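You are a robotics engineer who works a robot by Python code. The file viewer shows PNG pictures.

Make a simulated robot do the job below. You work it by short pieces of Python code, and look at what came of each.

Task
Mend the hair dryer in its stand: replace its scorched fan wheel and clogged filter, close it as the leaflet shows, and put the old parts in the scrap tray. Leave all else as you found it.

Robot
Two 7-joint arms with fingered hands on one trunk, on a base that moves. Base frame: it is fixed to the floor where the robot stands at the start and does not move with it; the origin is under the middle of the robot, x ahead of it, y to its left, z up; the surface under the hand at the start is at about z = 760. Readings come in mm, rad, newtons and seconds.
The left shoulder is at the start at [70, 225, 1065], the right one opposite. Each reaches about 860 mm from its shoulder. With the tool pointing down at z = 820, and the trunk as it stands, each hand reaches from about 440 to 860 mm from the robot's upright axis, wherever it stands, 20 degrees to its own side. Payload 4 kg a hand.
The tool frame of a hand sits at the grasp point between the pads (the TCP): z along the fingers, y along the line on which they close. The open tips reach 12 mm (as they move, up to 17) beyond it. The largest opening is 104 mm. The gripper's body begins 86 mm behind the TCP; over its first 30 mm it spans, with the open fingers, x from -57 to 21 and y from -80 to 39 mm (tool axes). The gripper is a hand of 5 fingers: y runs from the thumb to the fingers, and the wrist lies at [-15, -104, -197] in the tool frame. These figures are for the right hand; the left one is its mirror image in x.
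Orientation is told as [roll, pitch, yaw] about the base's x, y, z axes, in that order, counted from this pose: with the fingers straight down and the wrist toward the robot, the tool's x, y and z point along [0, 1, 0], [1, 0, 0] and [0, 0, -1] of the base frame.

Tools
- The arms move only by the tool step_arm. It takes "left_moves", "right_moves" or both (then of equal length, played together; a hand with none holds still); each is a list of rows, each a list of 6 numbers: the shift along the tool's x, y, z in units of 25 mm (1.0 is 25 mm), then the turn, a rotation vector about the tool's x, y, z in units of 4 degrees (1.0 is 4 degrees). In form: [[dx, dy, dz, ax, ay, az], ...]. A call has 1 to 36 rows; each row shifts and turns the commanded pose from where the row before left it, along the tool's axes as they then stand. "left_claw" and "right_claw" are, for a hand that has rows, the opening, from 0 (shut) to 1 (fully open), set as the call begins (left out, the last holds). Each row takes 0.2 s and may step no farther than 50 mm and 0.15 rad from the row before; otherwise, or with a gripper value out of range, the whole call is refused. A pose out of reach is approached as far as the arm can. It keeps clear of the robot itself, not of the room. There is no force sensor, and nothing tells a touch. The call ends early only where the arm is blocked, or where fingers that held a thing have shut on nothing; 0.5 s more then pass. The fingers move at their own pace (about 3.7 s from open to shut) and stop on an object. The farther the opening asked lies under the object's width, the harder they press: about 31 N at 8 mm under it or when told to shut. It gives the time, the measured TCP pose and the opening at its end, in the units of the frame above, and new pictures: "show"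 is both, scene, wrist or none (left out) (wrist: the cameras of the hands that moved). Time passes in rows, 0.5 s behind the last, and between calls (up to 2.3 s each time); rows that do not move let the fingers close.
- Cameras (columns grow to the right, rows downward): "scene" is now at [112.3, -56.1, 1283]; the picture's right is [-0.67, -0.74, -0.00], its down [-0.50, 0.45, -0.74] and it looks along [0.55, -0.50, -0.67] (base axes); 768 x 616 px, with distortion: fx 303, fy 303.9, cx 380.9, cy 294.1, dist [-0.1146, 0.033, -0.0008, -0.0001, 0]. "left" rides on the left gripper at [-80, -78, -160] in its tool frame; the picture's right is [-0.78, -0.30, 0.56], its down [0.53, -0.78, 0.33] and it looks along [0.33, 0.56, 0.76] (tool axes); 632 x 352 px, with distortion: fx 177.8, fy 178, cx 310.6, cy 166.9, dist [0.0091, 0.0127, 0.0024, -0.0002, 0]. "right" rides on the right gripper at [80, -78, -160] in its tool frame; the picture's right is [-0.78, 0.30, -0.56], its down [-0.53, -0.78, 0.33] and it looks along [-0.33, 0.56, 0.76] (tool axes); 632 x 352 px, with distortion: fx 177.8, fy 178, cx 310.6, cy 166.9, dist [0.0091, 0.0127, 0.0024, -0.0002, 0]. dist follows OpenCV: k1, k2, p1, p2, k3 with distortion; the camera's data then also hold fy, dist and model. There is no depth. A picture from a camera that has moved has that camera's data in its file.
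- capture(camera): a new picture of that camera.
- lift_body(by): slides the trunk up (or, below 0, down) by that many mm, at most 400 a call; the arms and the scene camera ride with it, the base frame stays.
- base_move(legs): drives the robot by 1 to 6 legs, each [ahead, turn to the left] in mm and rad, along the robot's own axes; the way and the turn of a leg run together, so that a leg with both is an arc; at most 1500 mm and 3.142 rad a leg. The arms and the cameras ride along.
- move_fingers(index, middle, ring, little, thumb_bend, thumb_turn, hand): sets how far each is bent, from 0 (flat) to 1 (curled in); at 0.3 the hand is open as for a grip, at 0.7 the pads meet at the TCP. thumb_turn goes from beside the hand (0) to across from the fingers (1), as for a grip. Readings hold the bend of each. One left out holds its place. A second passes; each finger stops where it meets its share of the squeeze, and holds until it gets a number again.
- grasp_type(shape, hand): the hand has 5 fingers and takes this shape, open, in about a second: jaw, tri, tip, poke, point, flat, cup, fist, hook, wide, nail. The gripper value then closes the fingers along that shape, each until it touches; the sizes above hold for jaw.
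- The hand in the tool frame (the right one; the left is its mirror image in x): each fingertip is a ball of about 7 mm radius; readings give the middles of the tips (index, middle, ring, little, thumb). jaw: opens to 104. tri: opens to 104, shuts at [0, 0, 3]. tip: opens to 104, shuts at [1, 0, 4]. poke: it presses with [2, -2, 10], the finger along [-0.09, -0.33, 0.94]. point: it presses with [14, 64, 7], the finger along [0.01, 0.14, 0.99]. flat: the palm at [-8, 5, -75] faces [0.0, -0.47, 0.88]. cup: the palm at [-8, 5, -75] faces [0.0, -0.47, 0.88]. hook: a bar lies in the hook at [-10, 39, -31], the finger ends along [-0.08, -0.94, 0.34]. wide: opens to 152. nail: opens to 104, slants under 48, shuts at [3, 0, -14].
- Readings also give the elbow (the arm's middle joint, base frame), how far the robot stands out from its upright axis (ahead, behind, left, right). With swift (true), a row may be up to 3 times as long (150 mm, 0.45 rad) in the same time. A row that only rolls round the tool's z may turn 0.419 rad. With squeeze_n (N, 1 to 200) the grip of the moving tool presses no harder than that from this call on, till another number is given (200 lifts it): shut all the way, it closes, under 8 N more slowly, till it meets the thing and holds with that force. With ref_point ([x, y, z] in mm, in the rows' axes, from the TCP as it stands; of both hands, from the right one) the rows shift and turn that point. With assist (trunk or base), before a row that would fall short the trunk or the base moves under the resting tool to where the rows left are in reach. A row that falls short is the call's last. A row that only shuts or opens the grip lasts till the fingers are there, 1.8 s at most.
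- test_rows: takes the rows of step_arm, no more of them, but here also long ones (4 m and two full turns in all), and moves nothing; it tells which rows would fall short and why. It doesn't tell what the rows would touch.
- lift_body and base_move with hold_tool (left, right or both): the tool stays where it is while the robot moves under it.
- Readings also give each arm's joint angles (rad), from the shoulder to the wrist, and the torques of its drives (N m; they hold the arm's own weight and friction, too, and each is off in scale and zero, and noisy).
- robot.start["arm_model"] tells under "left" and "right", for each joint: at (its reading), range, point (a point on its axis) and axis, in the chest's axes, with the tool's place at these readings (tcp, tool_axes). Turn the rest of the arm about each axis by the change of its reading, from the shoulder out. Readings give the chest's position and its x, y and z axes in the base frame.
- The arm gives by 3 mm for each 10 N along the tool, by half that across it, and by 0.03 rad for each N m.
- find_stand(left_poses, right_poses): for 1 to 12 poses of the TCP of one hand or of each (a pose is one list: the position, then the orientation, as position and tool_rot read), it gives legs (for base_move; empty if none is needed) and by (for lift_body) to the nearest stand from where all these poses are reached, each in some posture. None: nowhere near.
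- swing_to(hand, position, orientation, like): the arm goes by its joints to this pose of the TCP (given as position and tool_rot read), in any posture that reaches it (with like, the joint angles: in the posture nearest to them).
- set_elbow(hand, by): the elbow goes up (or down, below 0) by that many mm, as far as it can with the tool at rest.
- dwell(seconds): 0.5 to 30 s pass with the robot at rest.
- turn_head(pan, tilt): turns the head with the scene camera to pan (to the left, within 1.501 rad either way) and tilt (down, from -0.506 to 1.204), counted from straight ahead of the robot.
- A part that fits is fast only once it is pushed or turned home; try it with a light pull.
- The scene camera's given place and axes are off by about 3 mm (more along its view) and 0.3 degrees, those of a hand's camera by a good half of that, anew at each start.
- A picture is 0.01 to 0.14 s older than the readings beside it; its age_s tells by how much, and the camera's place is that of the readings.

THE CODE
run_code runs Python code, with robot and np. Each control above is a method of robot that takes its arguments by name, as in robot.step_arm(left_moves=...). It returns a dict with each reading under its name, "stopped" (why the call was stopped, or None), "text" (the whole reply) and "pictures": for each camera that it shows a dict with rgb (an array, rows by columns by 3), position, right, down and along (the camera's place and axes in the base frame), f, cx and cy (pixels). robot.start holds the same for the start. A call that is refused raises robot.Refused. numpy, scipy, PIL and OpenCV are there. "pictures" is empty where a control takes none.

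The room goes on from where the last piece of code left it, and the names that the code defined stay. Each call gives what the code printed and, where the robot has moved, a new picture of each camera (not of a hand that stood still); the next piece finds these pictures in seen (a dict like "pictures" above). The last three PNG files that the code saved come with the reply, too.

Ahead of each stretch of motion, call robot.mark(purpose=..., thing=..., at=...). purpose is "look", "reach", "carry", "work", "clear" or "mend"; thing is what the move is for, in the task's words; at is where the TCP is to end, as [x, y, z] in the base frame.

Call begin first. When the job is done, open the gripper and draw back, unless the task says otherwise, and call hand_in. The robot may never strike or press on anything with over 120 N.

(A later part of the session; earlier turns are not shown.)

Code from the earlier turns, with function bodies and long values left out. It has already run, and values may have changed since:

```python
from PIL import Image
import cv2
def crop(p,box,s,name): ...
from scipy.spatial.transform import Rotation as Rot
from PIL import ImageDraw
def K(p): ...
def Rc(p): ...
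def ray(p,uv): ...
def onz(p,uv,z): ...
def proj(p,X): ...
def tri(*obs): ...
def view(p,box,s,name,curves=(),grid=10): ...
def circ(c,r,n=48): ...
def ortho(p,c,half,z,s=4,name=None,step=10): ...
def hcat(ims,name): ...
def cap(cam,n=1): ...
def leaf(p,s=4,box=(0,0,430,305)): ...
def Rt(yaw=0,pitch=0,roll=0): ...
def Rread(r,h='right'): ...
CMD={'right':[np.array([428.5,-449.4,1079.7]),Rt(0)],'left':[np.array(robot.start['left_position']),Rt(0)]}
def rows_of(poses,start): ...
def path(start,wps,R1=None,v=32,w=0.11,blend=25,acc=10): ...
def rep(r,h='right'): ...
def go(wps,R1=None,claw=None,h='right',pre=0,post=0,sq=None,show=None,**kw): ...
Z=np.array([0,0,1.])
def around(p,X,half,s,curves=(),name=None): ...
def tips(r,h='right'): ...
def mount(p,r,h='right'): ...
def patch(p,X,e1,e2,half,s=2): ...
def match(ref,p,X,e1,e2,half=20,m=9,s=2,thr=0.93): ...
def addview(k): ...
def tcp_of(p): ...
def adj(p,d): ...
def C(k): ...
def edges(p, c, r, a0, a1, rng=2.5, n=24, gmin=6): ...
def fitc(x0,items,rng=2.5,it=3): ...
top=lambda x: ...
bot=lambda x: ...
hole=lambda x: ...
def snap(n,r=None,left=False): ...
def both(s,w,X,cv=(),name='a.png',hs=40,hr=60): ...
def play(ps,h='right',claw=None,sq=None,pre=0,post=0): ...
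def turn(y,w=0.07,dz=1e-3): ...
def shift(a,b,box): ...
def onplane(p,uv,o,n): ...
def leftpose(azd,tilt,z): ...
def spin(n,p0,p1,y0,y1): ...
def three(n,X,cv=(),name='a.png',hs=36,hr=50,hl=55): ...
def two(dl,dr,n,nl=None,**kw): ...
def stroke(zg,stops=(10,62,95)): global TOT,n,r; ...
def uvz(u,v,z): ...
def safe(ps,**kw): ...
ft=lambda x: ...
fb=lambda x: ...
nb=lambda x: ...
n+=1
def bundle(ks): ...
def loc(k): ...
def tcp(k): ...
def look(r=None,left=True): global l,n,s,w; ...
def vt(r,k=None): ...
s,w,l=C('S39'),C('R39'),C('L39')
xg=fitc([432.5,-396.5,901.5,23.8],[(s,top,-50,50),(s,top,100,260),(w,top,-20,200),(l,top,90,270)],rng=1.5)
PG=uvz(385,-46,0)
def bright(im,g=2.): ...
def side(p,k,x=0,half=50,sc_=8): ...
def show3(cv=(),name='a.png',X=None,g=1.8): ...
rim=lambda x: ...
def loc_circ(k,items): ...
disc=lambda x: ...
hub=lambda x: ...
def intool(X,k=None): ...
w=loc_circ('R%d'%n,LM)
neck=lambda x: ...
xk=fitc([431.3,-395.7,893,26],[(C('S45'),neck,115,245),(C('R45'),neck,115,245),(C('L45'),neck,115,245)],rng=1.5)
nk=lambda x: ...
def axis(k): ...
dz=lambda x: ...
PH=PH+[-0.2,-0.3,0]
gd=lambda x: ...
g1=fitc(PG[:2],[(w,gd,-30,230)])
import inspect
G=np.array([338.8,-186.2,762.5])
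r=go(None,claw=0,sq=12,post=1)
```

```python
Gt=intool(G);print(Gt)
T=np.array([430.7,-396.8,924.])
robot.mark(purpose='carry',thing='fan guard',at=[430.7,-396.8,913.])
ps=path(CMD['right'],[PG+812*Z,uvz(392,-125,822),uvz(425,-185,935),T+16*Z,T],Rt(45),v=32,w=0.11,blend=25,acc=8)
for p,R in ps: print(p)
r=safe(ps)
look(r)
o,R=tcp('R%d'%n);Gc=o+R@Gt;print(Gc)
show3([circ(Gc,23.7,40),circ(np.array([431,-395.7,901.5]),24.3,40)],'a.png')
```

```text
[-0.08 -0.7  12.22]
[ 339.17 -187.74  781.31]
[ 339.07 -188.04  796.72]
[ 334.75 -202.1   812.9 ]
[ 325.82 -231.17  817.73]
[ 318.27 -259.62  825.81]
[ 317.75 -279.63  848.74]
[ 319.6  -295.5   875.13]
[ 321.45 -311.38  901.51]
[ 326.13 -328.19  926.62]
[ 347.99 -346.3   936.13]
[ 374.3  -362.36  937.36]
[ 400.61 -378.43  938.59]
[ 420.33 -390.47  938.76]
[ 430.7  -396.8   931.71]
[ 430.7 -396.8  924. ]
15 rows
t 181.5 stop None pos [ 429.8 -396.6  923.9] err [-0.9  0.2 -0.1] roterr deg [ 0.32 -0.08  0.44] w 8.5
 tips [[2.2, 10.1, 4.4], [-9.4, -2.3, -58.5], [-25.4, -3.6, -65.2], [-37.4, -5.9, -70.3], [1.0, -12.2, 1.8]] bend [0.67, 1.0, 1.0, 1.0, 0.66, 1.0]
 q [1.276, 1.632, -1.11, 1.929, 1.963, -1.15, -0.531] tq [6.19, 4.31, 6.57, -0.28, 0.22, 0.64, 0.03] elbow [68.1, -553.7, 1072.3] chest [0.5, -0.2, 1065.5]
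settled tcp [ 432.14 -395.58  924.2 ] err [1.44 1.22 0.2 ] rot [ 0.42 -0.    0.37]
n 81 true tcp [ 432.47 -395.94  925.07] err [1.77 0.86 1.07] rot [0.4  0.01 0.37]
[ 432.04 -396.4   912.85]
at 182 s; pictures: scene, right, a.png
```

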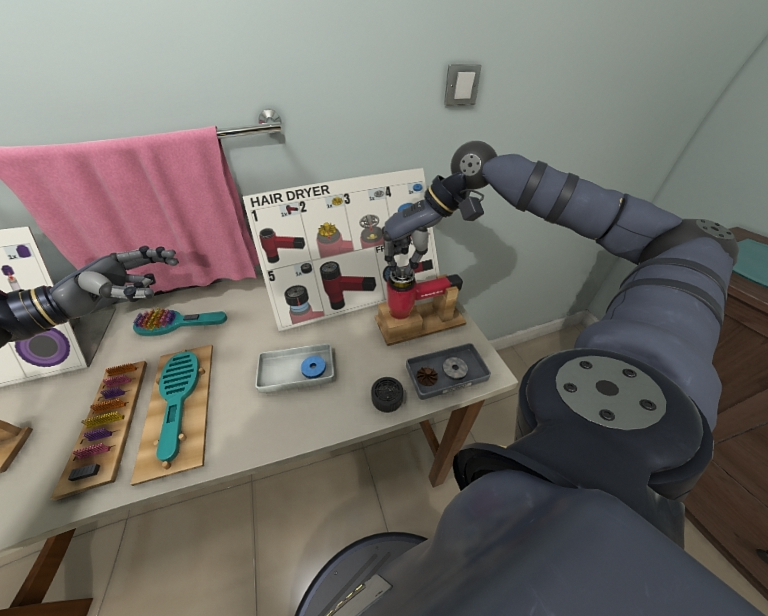

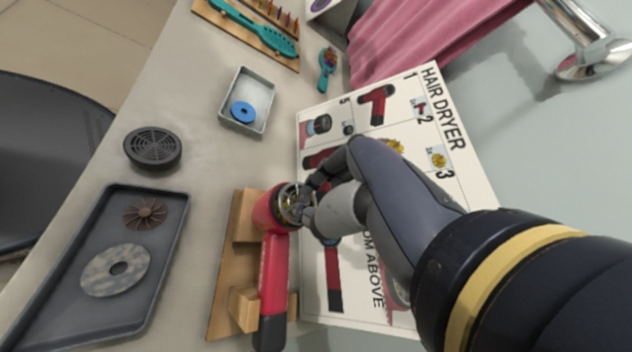

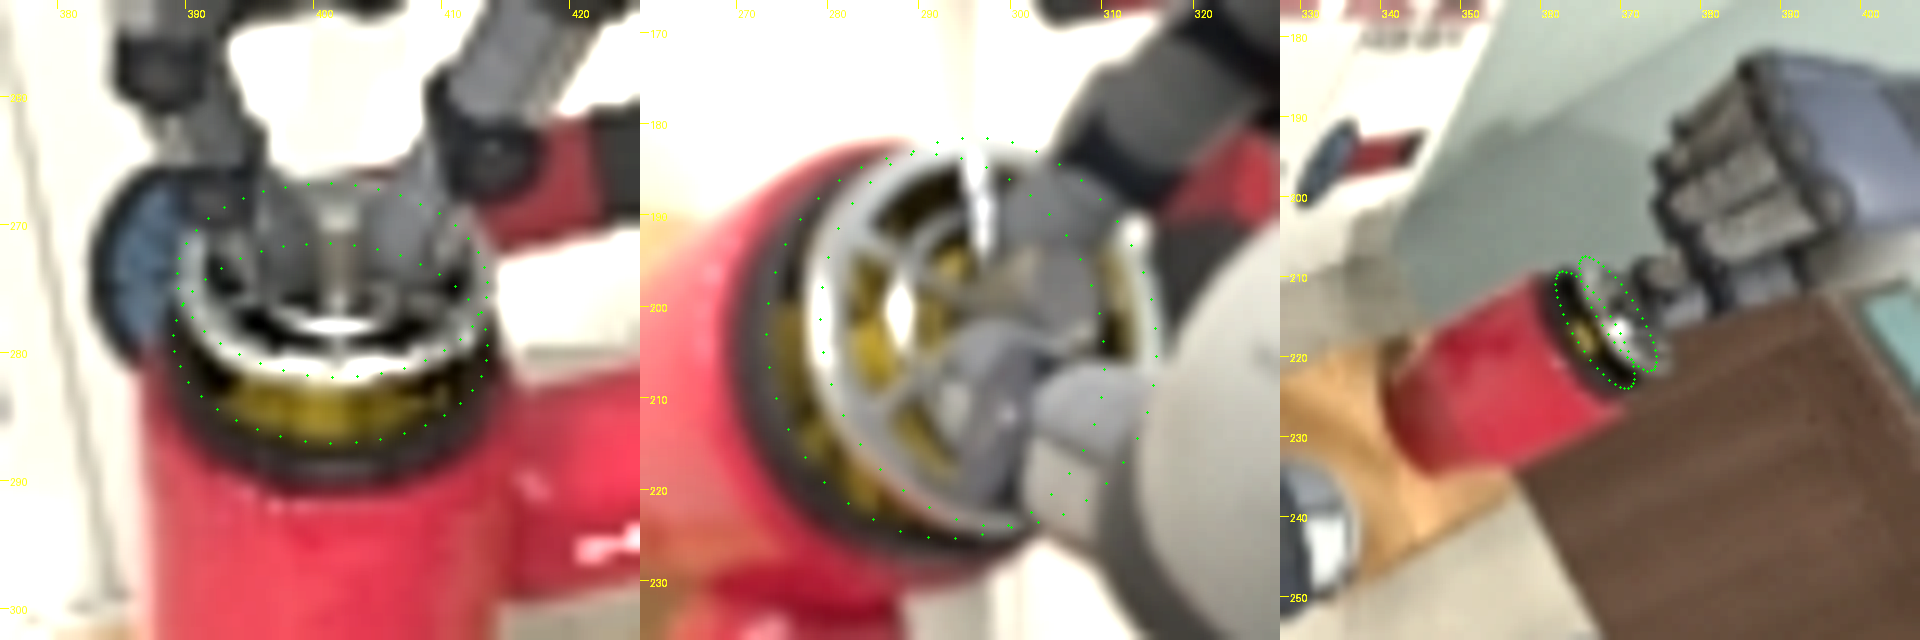

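```python
a=axis(81)
ims=[]
for k in ['R39','R41','R80','R81']:
    ims.append(view(C(k),(265,172,325,232),8,None))
hcat(ims,'a.png')
ims=[]
for k in ['S39','S41','S81']:
    ims.append(view(C(k),(380,255,425,300),14,None))
hcat(ims,'b.png')
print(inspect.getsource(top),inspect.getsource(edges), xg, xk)
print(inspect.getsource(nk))
```

```text
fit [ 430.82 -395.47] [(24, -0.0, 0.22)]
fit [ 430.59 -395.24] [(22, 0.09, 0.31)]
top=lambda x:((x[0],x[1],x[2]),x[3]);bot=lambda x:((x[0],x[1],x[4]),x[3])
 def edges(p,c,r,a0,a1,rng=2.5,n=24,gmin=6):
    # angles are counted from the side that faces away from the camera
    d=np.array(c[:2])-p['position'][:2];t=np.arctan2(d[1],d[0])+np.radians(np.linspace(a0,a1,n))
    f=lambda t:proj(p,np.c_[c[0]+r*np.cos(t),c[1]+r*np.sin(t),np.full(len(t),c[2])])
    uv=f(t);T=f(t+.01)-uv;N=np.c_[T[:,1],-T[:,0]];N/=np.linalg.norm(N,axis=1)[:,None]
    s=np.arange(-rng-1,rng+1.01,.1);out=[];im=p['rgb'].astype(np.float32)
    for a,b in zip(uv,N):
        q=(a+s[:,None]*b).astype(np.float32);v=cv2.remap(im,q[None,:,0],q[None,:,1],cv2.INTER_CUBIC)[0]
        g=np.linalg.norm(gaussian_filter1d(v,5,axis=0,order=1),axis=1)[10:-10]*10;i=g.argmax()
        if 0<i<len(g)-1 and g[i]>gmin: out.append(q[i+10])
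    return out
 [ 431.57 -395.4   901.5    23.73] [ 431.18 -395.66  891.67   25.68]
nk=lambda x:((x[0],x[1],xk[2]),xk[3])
at 182 s; pictures: a.png, b.png
```

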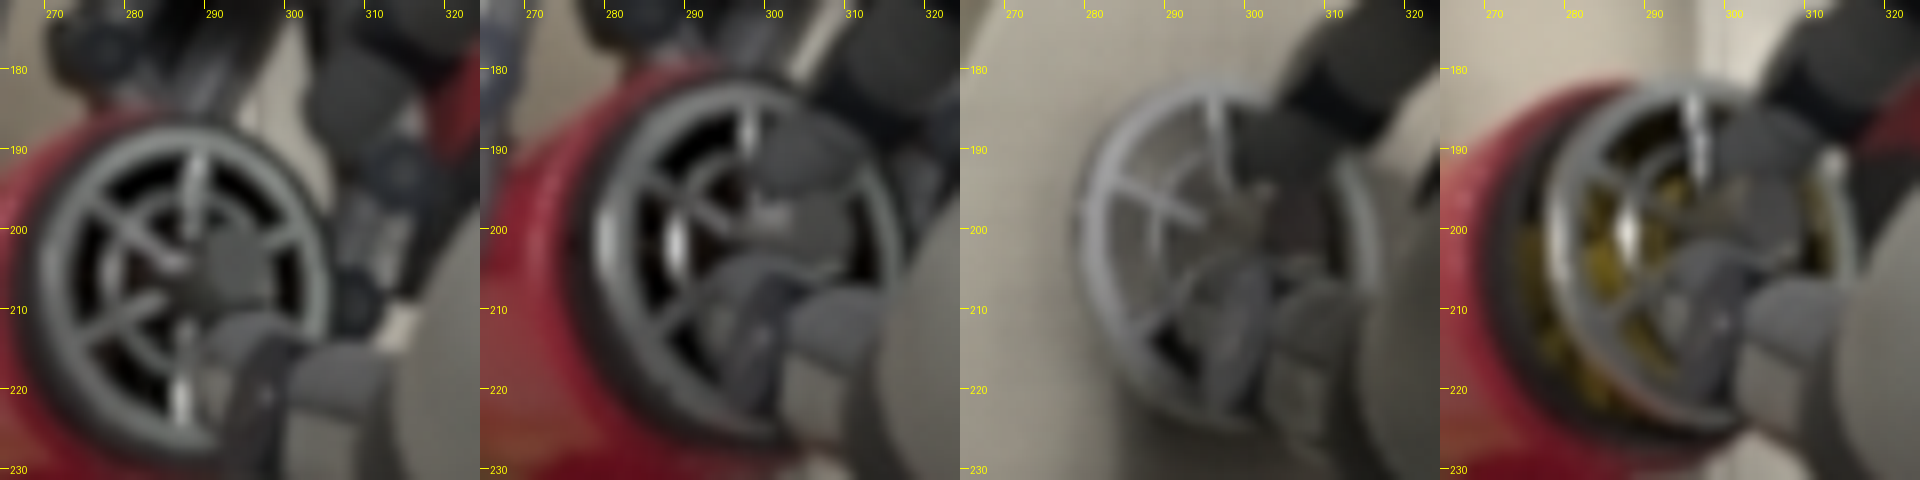

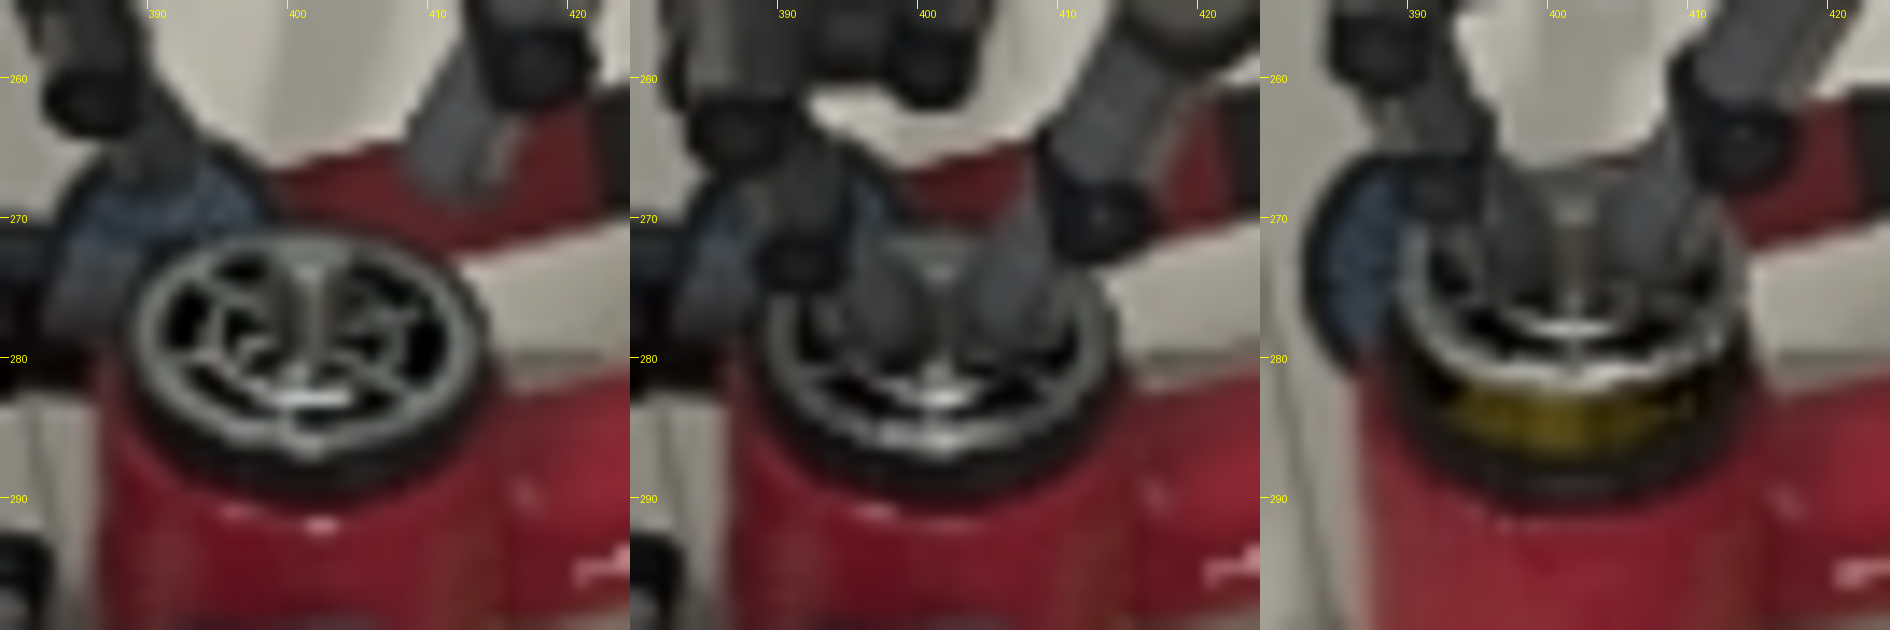

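```python
def ring3(x,r,dz,t):
    Rr=Rot.from_rotvec([x[3],x[4],0]).as_matrix()
    return x[:3]+np.c_[r*np.cos(t),r*np.sin(t),np.full(len(t),dz)]@Rr.T
def cvs(x):
    t=np.linspace(0,2*np.pi,60)
    return [ring3(x,23.7,0,t),ring3(x,5.25,13.2,t[::4]),ring3(x,20,0,t[::2])]
x=np.r_[Gc,0,0]
def sh(x,k,name):
    hcat([around(C('S%d'%k),x[:3],18,18,cvs(x)),around(C('R%d'%k),x[:3],27,12,cvs(x)),around(C('L%d'%k),x[:3],14,23,cvs(x))],name);bright(Image.open(name),1.4).save(name)
sh(x,81,'a.png')
hcat([around(C('S81'),x[:3],18,18),around(C('R81'),x[:3],27,12),around(C('L81'),x[:3],14,23)],'b.png');bright(Image.open('b.png'),1.4).save('b.png')
x41=np.r_[xg[:3],0,0]
hcat([around(C('S41'),x41[:3],18,18,cvs(x41)),around(C('R41'),x41[:3],27,12,cvs(x41)),around(C('R80'),G,27,12,cvs(np.r_[G,0,0]))],'c.png');bright(Image.open('c.png'),1.4).save('c.png')
```

```text
at 182 s; pictures: a.png, b.png, c.png
```

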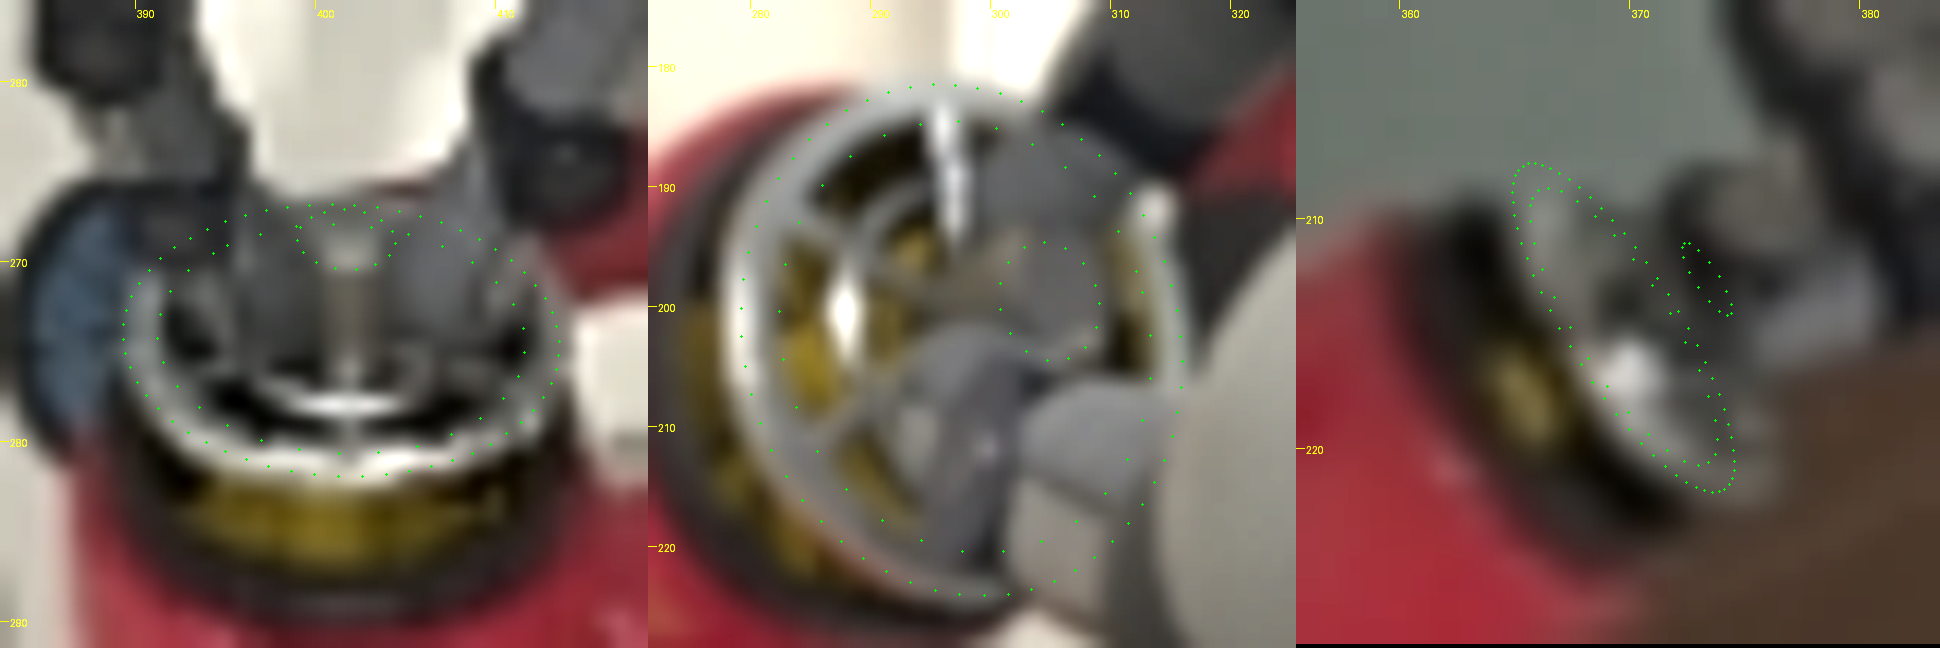

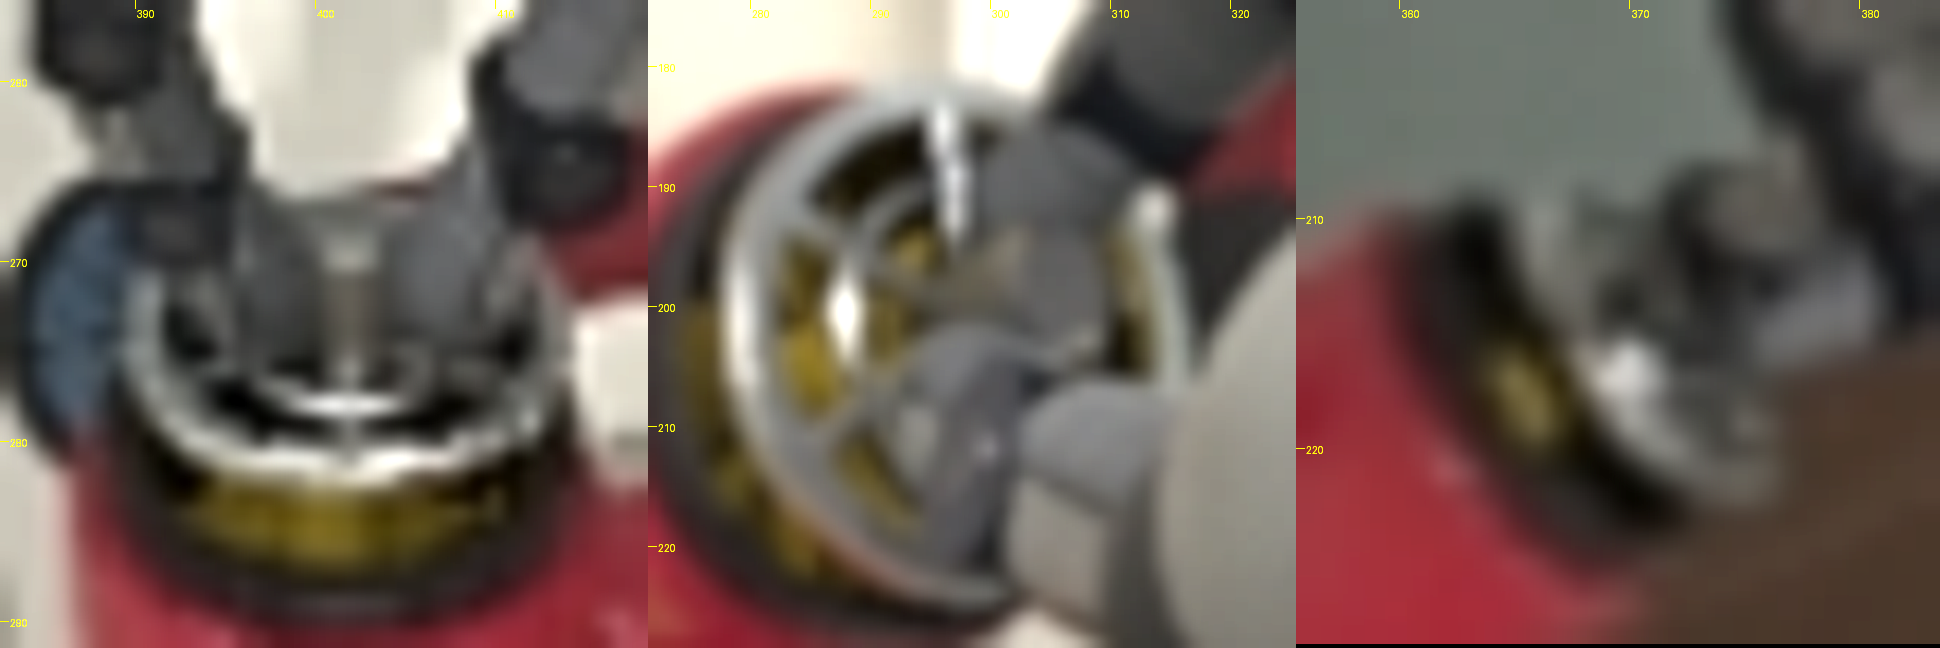

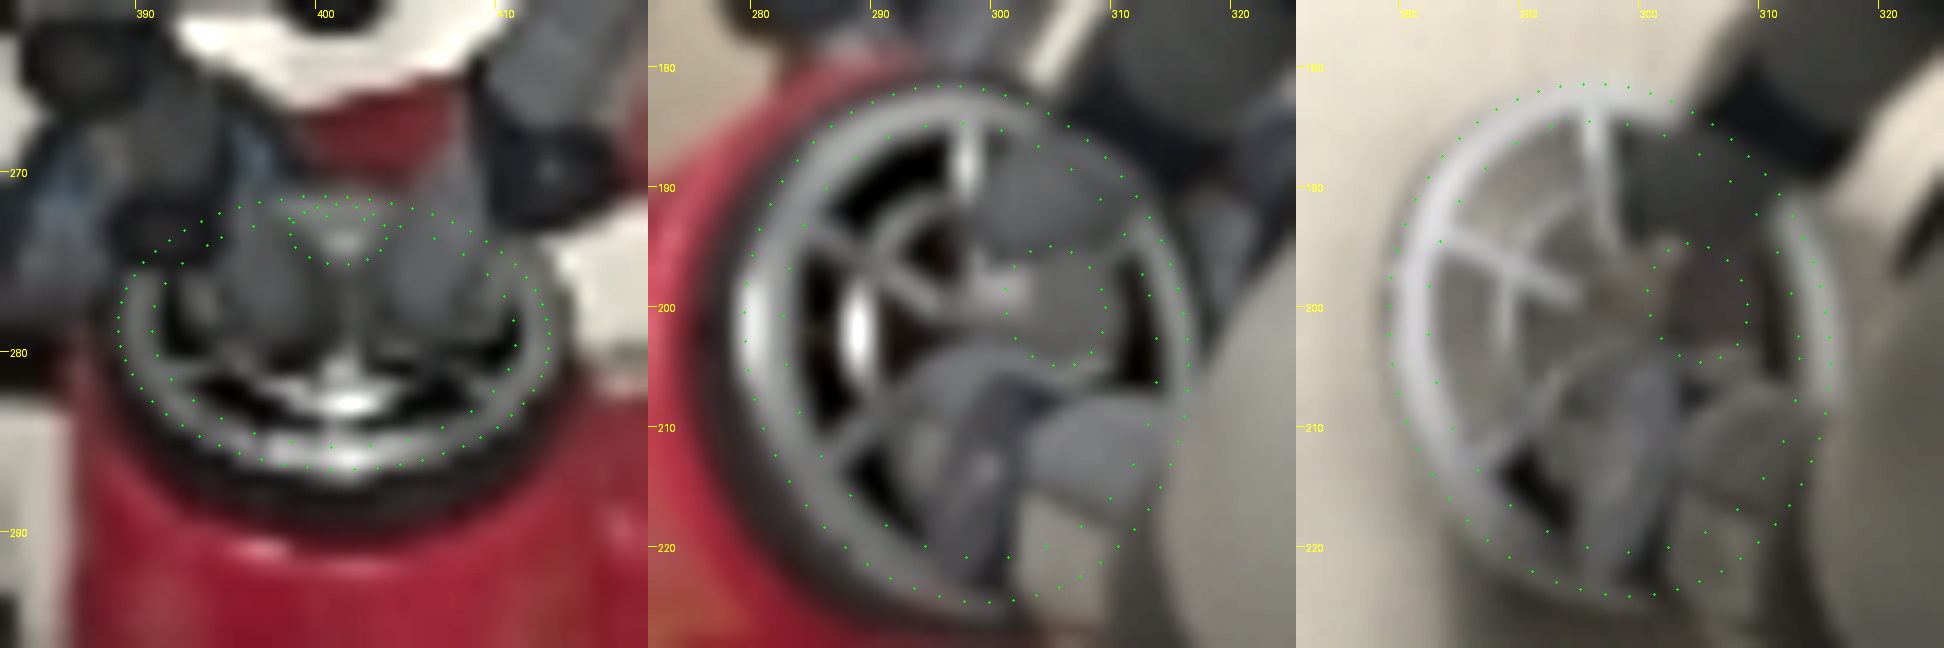

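```python
r=go([np.array([430.1,-396.4,916.5])],v=3,acc=2)
look(r)
o,R=tcp('R%d'%n);Gt2=Gt+[0.5,0.15,0];Gc=o+R@Gt2;print(Gc)
a=axis(n)
sh(np.r_[Gc,0,0],n,'a.png')
```

```text
4 rows
t 182.7 stop None pos [ 429.8 -396.9  916.7] err [-0.3 -0.5  0.2] roterr deg [ 0.24 -0.16  0.44] w 8.5
 tips [[2.2, 10.1, 4.4], [-9.4, -2.3, -58.5], [-25.4, -3.6, -65.2], [-37.4, -5.9, -70.3], [1.0, -12.2, 1.8]] bend [0.67, 1.0, 1.0, 1.0, 0.66, 1.0]
 q [1.264, 1.639, -1.124, 1.939, 1.96, -1.124, -0.538] tq [5.64, 3.61, 6.52, -0.25, 0.31, 0.65, 0.05] elbow [68.2, -556.2, 1076.5] chest [-0.6, 0.4, 1064.5]
settled tcp [ 431.51 -395.72  917.25] err [1.41 0.68 0.75] rot [ 0.29 -0.03  0.48]
n 82 true tcp [ 431.62 -394.89  917.45] err [1.52 1.51 0.95] rot [ 0.32 -0.03  0.5 ]
[ 430.94 -394.91  905.23]
fit [ 430.68 -395.9 ] [(24, 0.0, 0.17)]
fit [ 430.87 -395.77] [(22, 0.04, 0.39)]
at 183 s; pictures: scene, right, a.png
```

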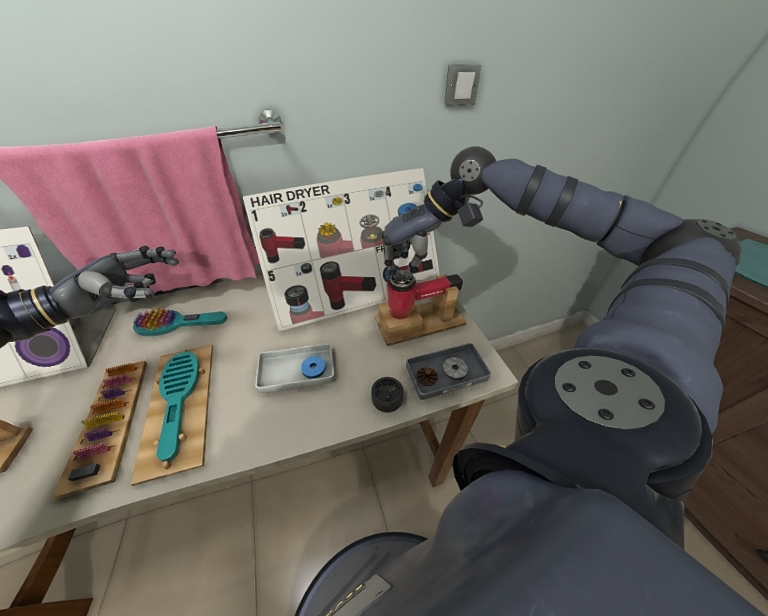

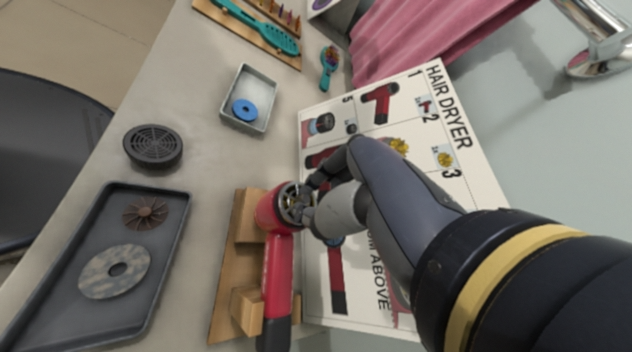

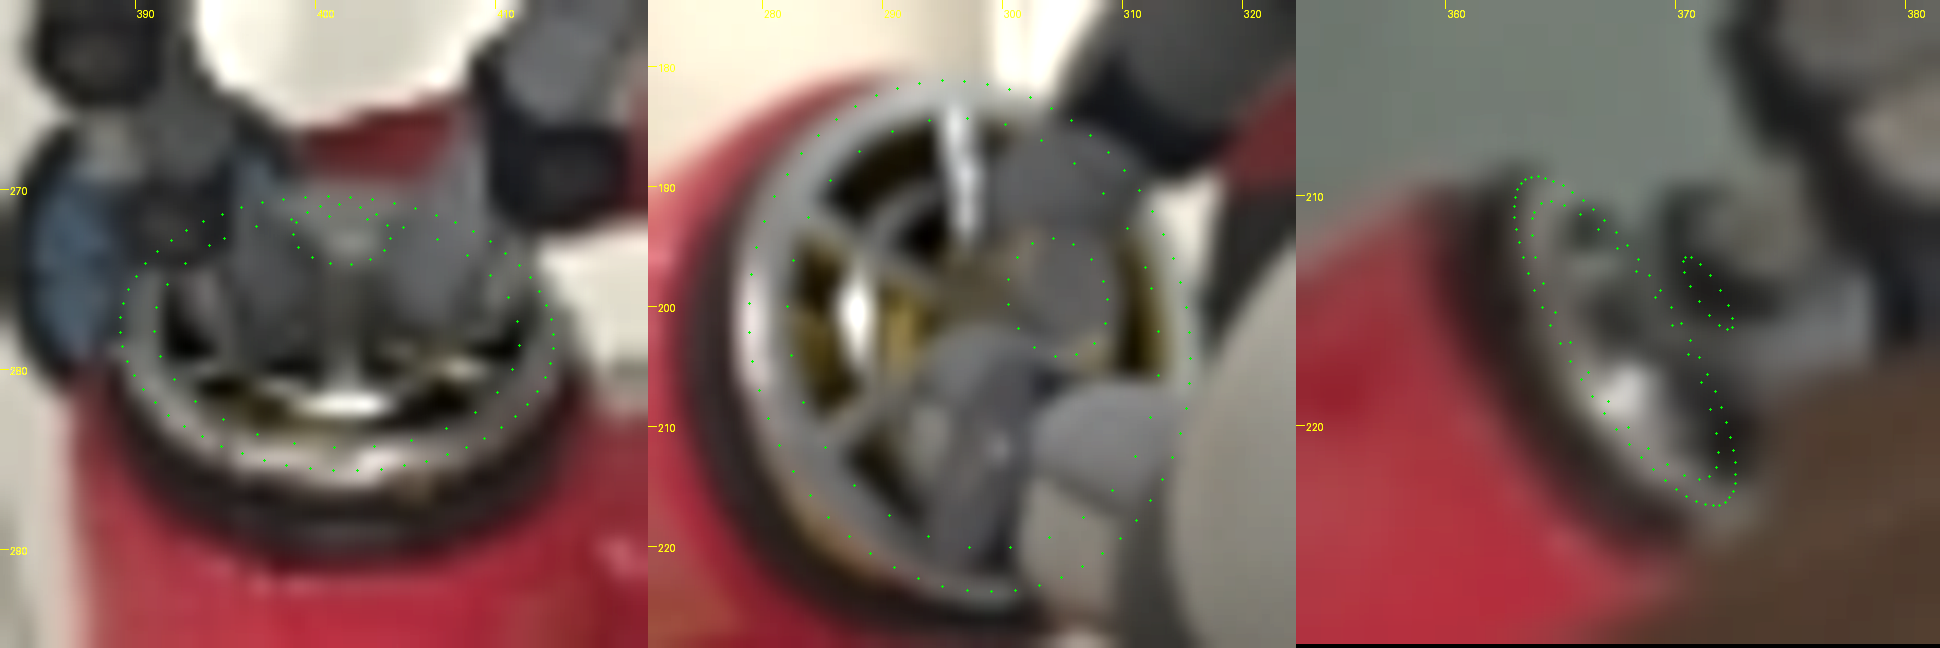

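```python
r=go([np.array([430.15,-396.7,915.6]),np.array([430.15,-396.7,911.8])],v=2,acc=1.5,blend=0.5)
look(r)
o,R=tcp('R%d'%n);Gc=o+R@Gt2;print(Gc)
a=axis(n)
sh(np.r_[Gc,0,0],n,'a.png')
hcat([view(C(k),(265,172,325,232),8,None) for k in ['R41','R%d'%n]]+[view(C(k),(380,255,425,300),480/45,None) for k in ['S41','S%d'%n]],'b.png')
```

```text
3 rows
t 183.5 stop None pos [ 431.7 -395.5  914.3] err [1.55 1.2  2.5 ] roterr deg [ 0.33 -0.24  0.44] w 8.5
 tips [[2.2, 10.1, 4.4], [-9.4, -2.3, -58.5], [-25.4, -3.6, -65.2], [-37.4, -5.9, -70.3], [1.9, -12.5, 2.1]] bend [0.68, 1.0, 1.0, 1.0, 0.66, 1.0]
 q [1.257, 1.639, -1.127, 1.937, 1.96, -1.114, -0.543] tq [4.36, 4.0, 4.91, -0.31, 0.21, 0.4, 0.0] elbow [68.2, -556.2, 1076.5] chest [-0.9, 0.6, 1064.6]
settled tcp [ 431.73 -394.93  914.91] err [1.58 1.77 3.11] rot [ 0.41 -0.11  0.41]
n 83 true tcp [ 431.89 -394.94  914.81] err [1.74 1.76 3.01] rot [ 0.35 -0.12  0.43]
[ 431.23 -394.96  902.59]
fit [ 431.16 -394.63] [(23, 0.11, 0.3)]
fit [ 430.88 -395.37] [(22, -0.08, 0.5)]
at 184 s; pictures: scene, a.png, b.png
```

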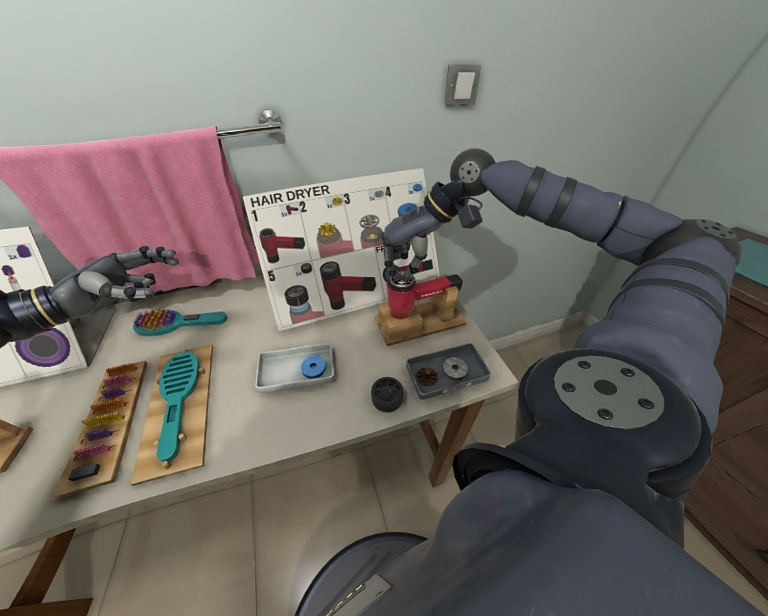

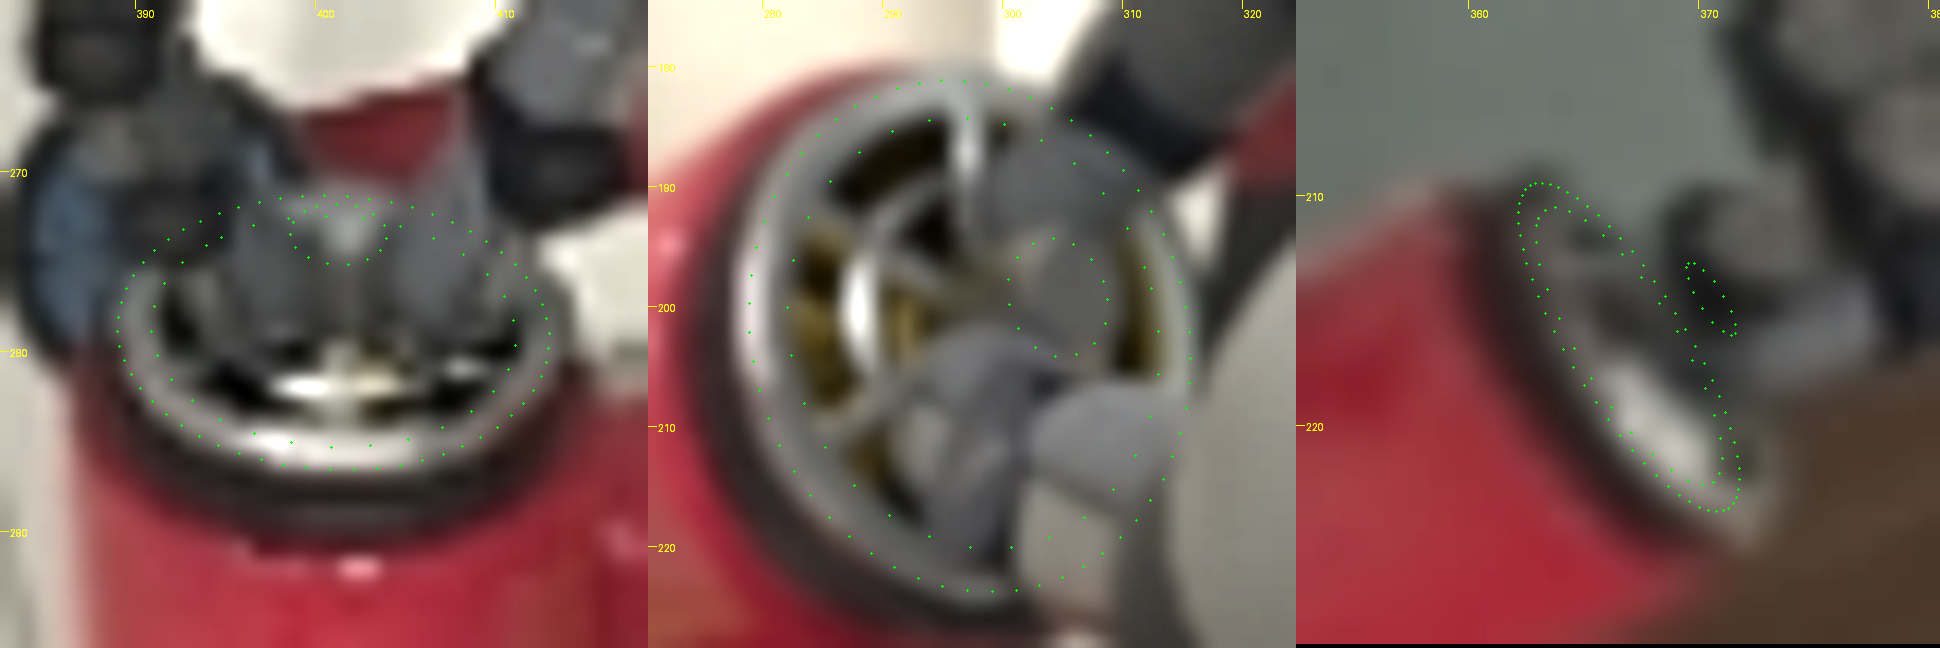

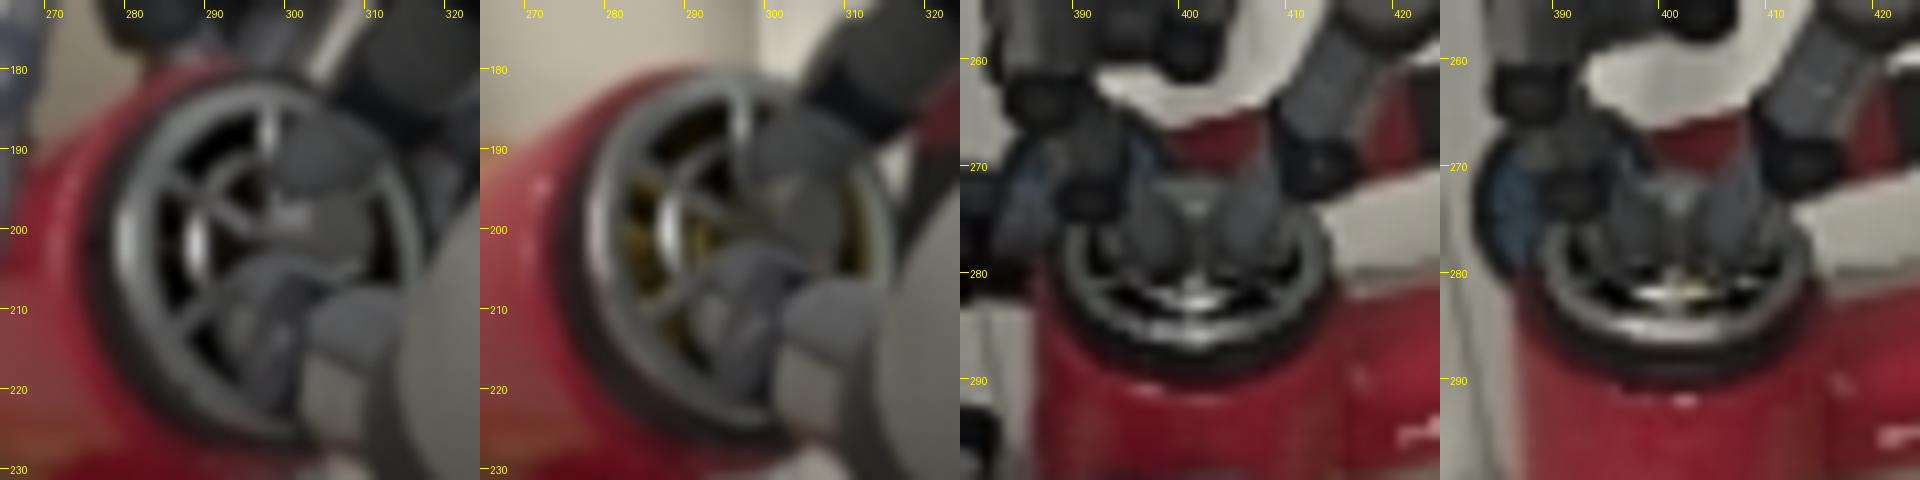

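```python
def orth(k,c,z,half=36,sc=9,rs=(23.7,)):
    p=C(k);g=np.arange(-half,half,1/sc);X,Y=np.meshgrid(g,g)
    P=np.c_[c[0]-Y.ravel(),c[1]-X.ravel(),np.full(X.size,z)]
    uv=proj(p,P).astype(np.float32).reshape(X.shape+(2,))
    im=Image.fromarray(cv2.remap(p['rgb'],uv[...,0],uv[...,1],cv2.INTER_CUBIC));im=bright(im,1.5);d=ImageDraw.Draw(im)
    for r_ in rs:
        for t in np.linspace(0,2*np.pi,60):
            u,v=(half+r_*np.cos(t))*sc,(half+r_*np.sin(t))*sc;d.ellipse([u-1,v-1,u+1,v+1],fill='lime')
    d.text((5,5),k,fill='yellow');return im
for k in [39,41]: axis(k)
hcat([orth(k,(431.2,-395.4),901.5) for k in ['R39','R41','R83']],'a.png')
hcat([orth(k,(431.2,-395.4),901.5) for k in ['S39','S41','S83']],'b.png')
hcat([around(C(k),np.array([431,-395.4,901.5]),14,23) for k in ['L81','L82','L83']],'c.png');bright(Image.open('c.png'),1.8).save('c.png')
```

```text
fit [ 431.46 -396.04] [(24, -0.1, 0.25)]
fit [ 431.27 -395.59] [(24, 0.03, 0.37)]
fit [ 431.42 -396.07] [(24, -0.1, 0.25)]
fit [ 431.28 -395.88] [(24, -0.05, 0.37)]
at 184 s; pictures: a.png, b.png, c.png
```

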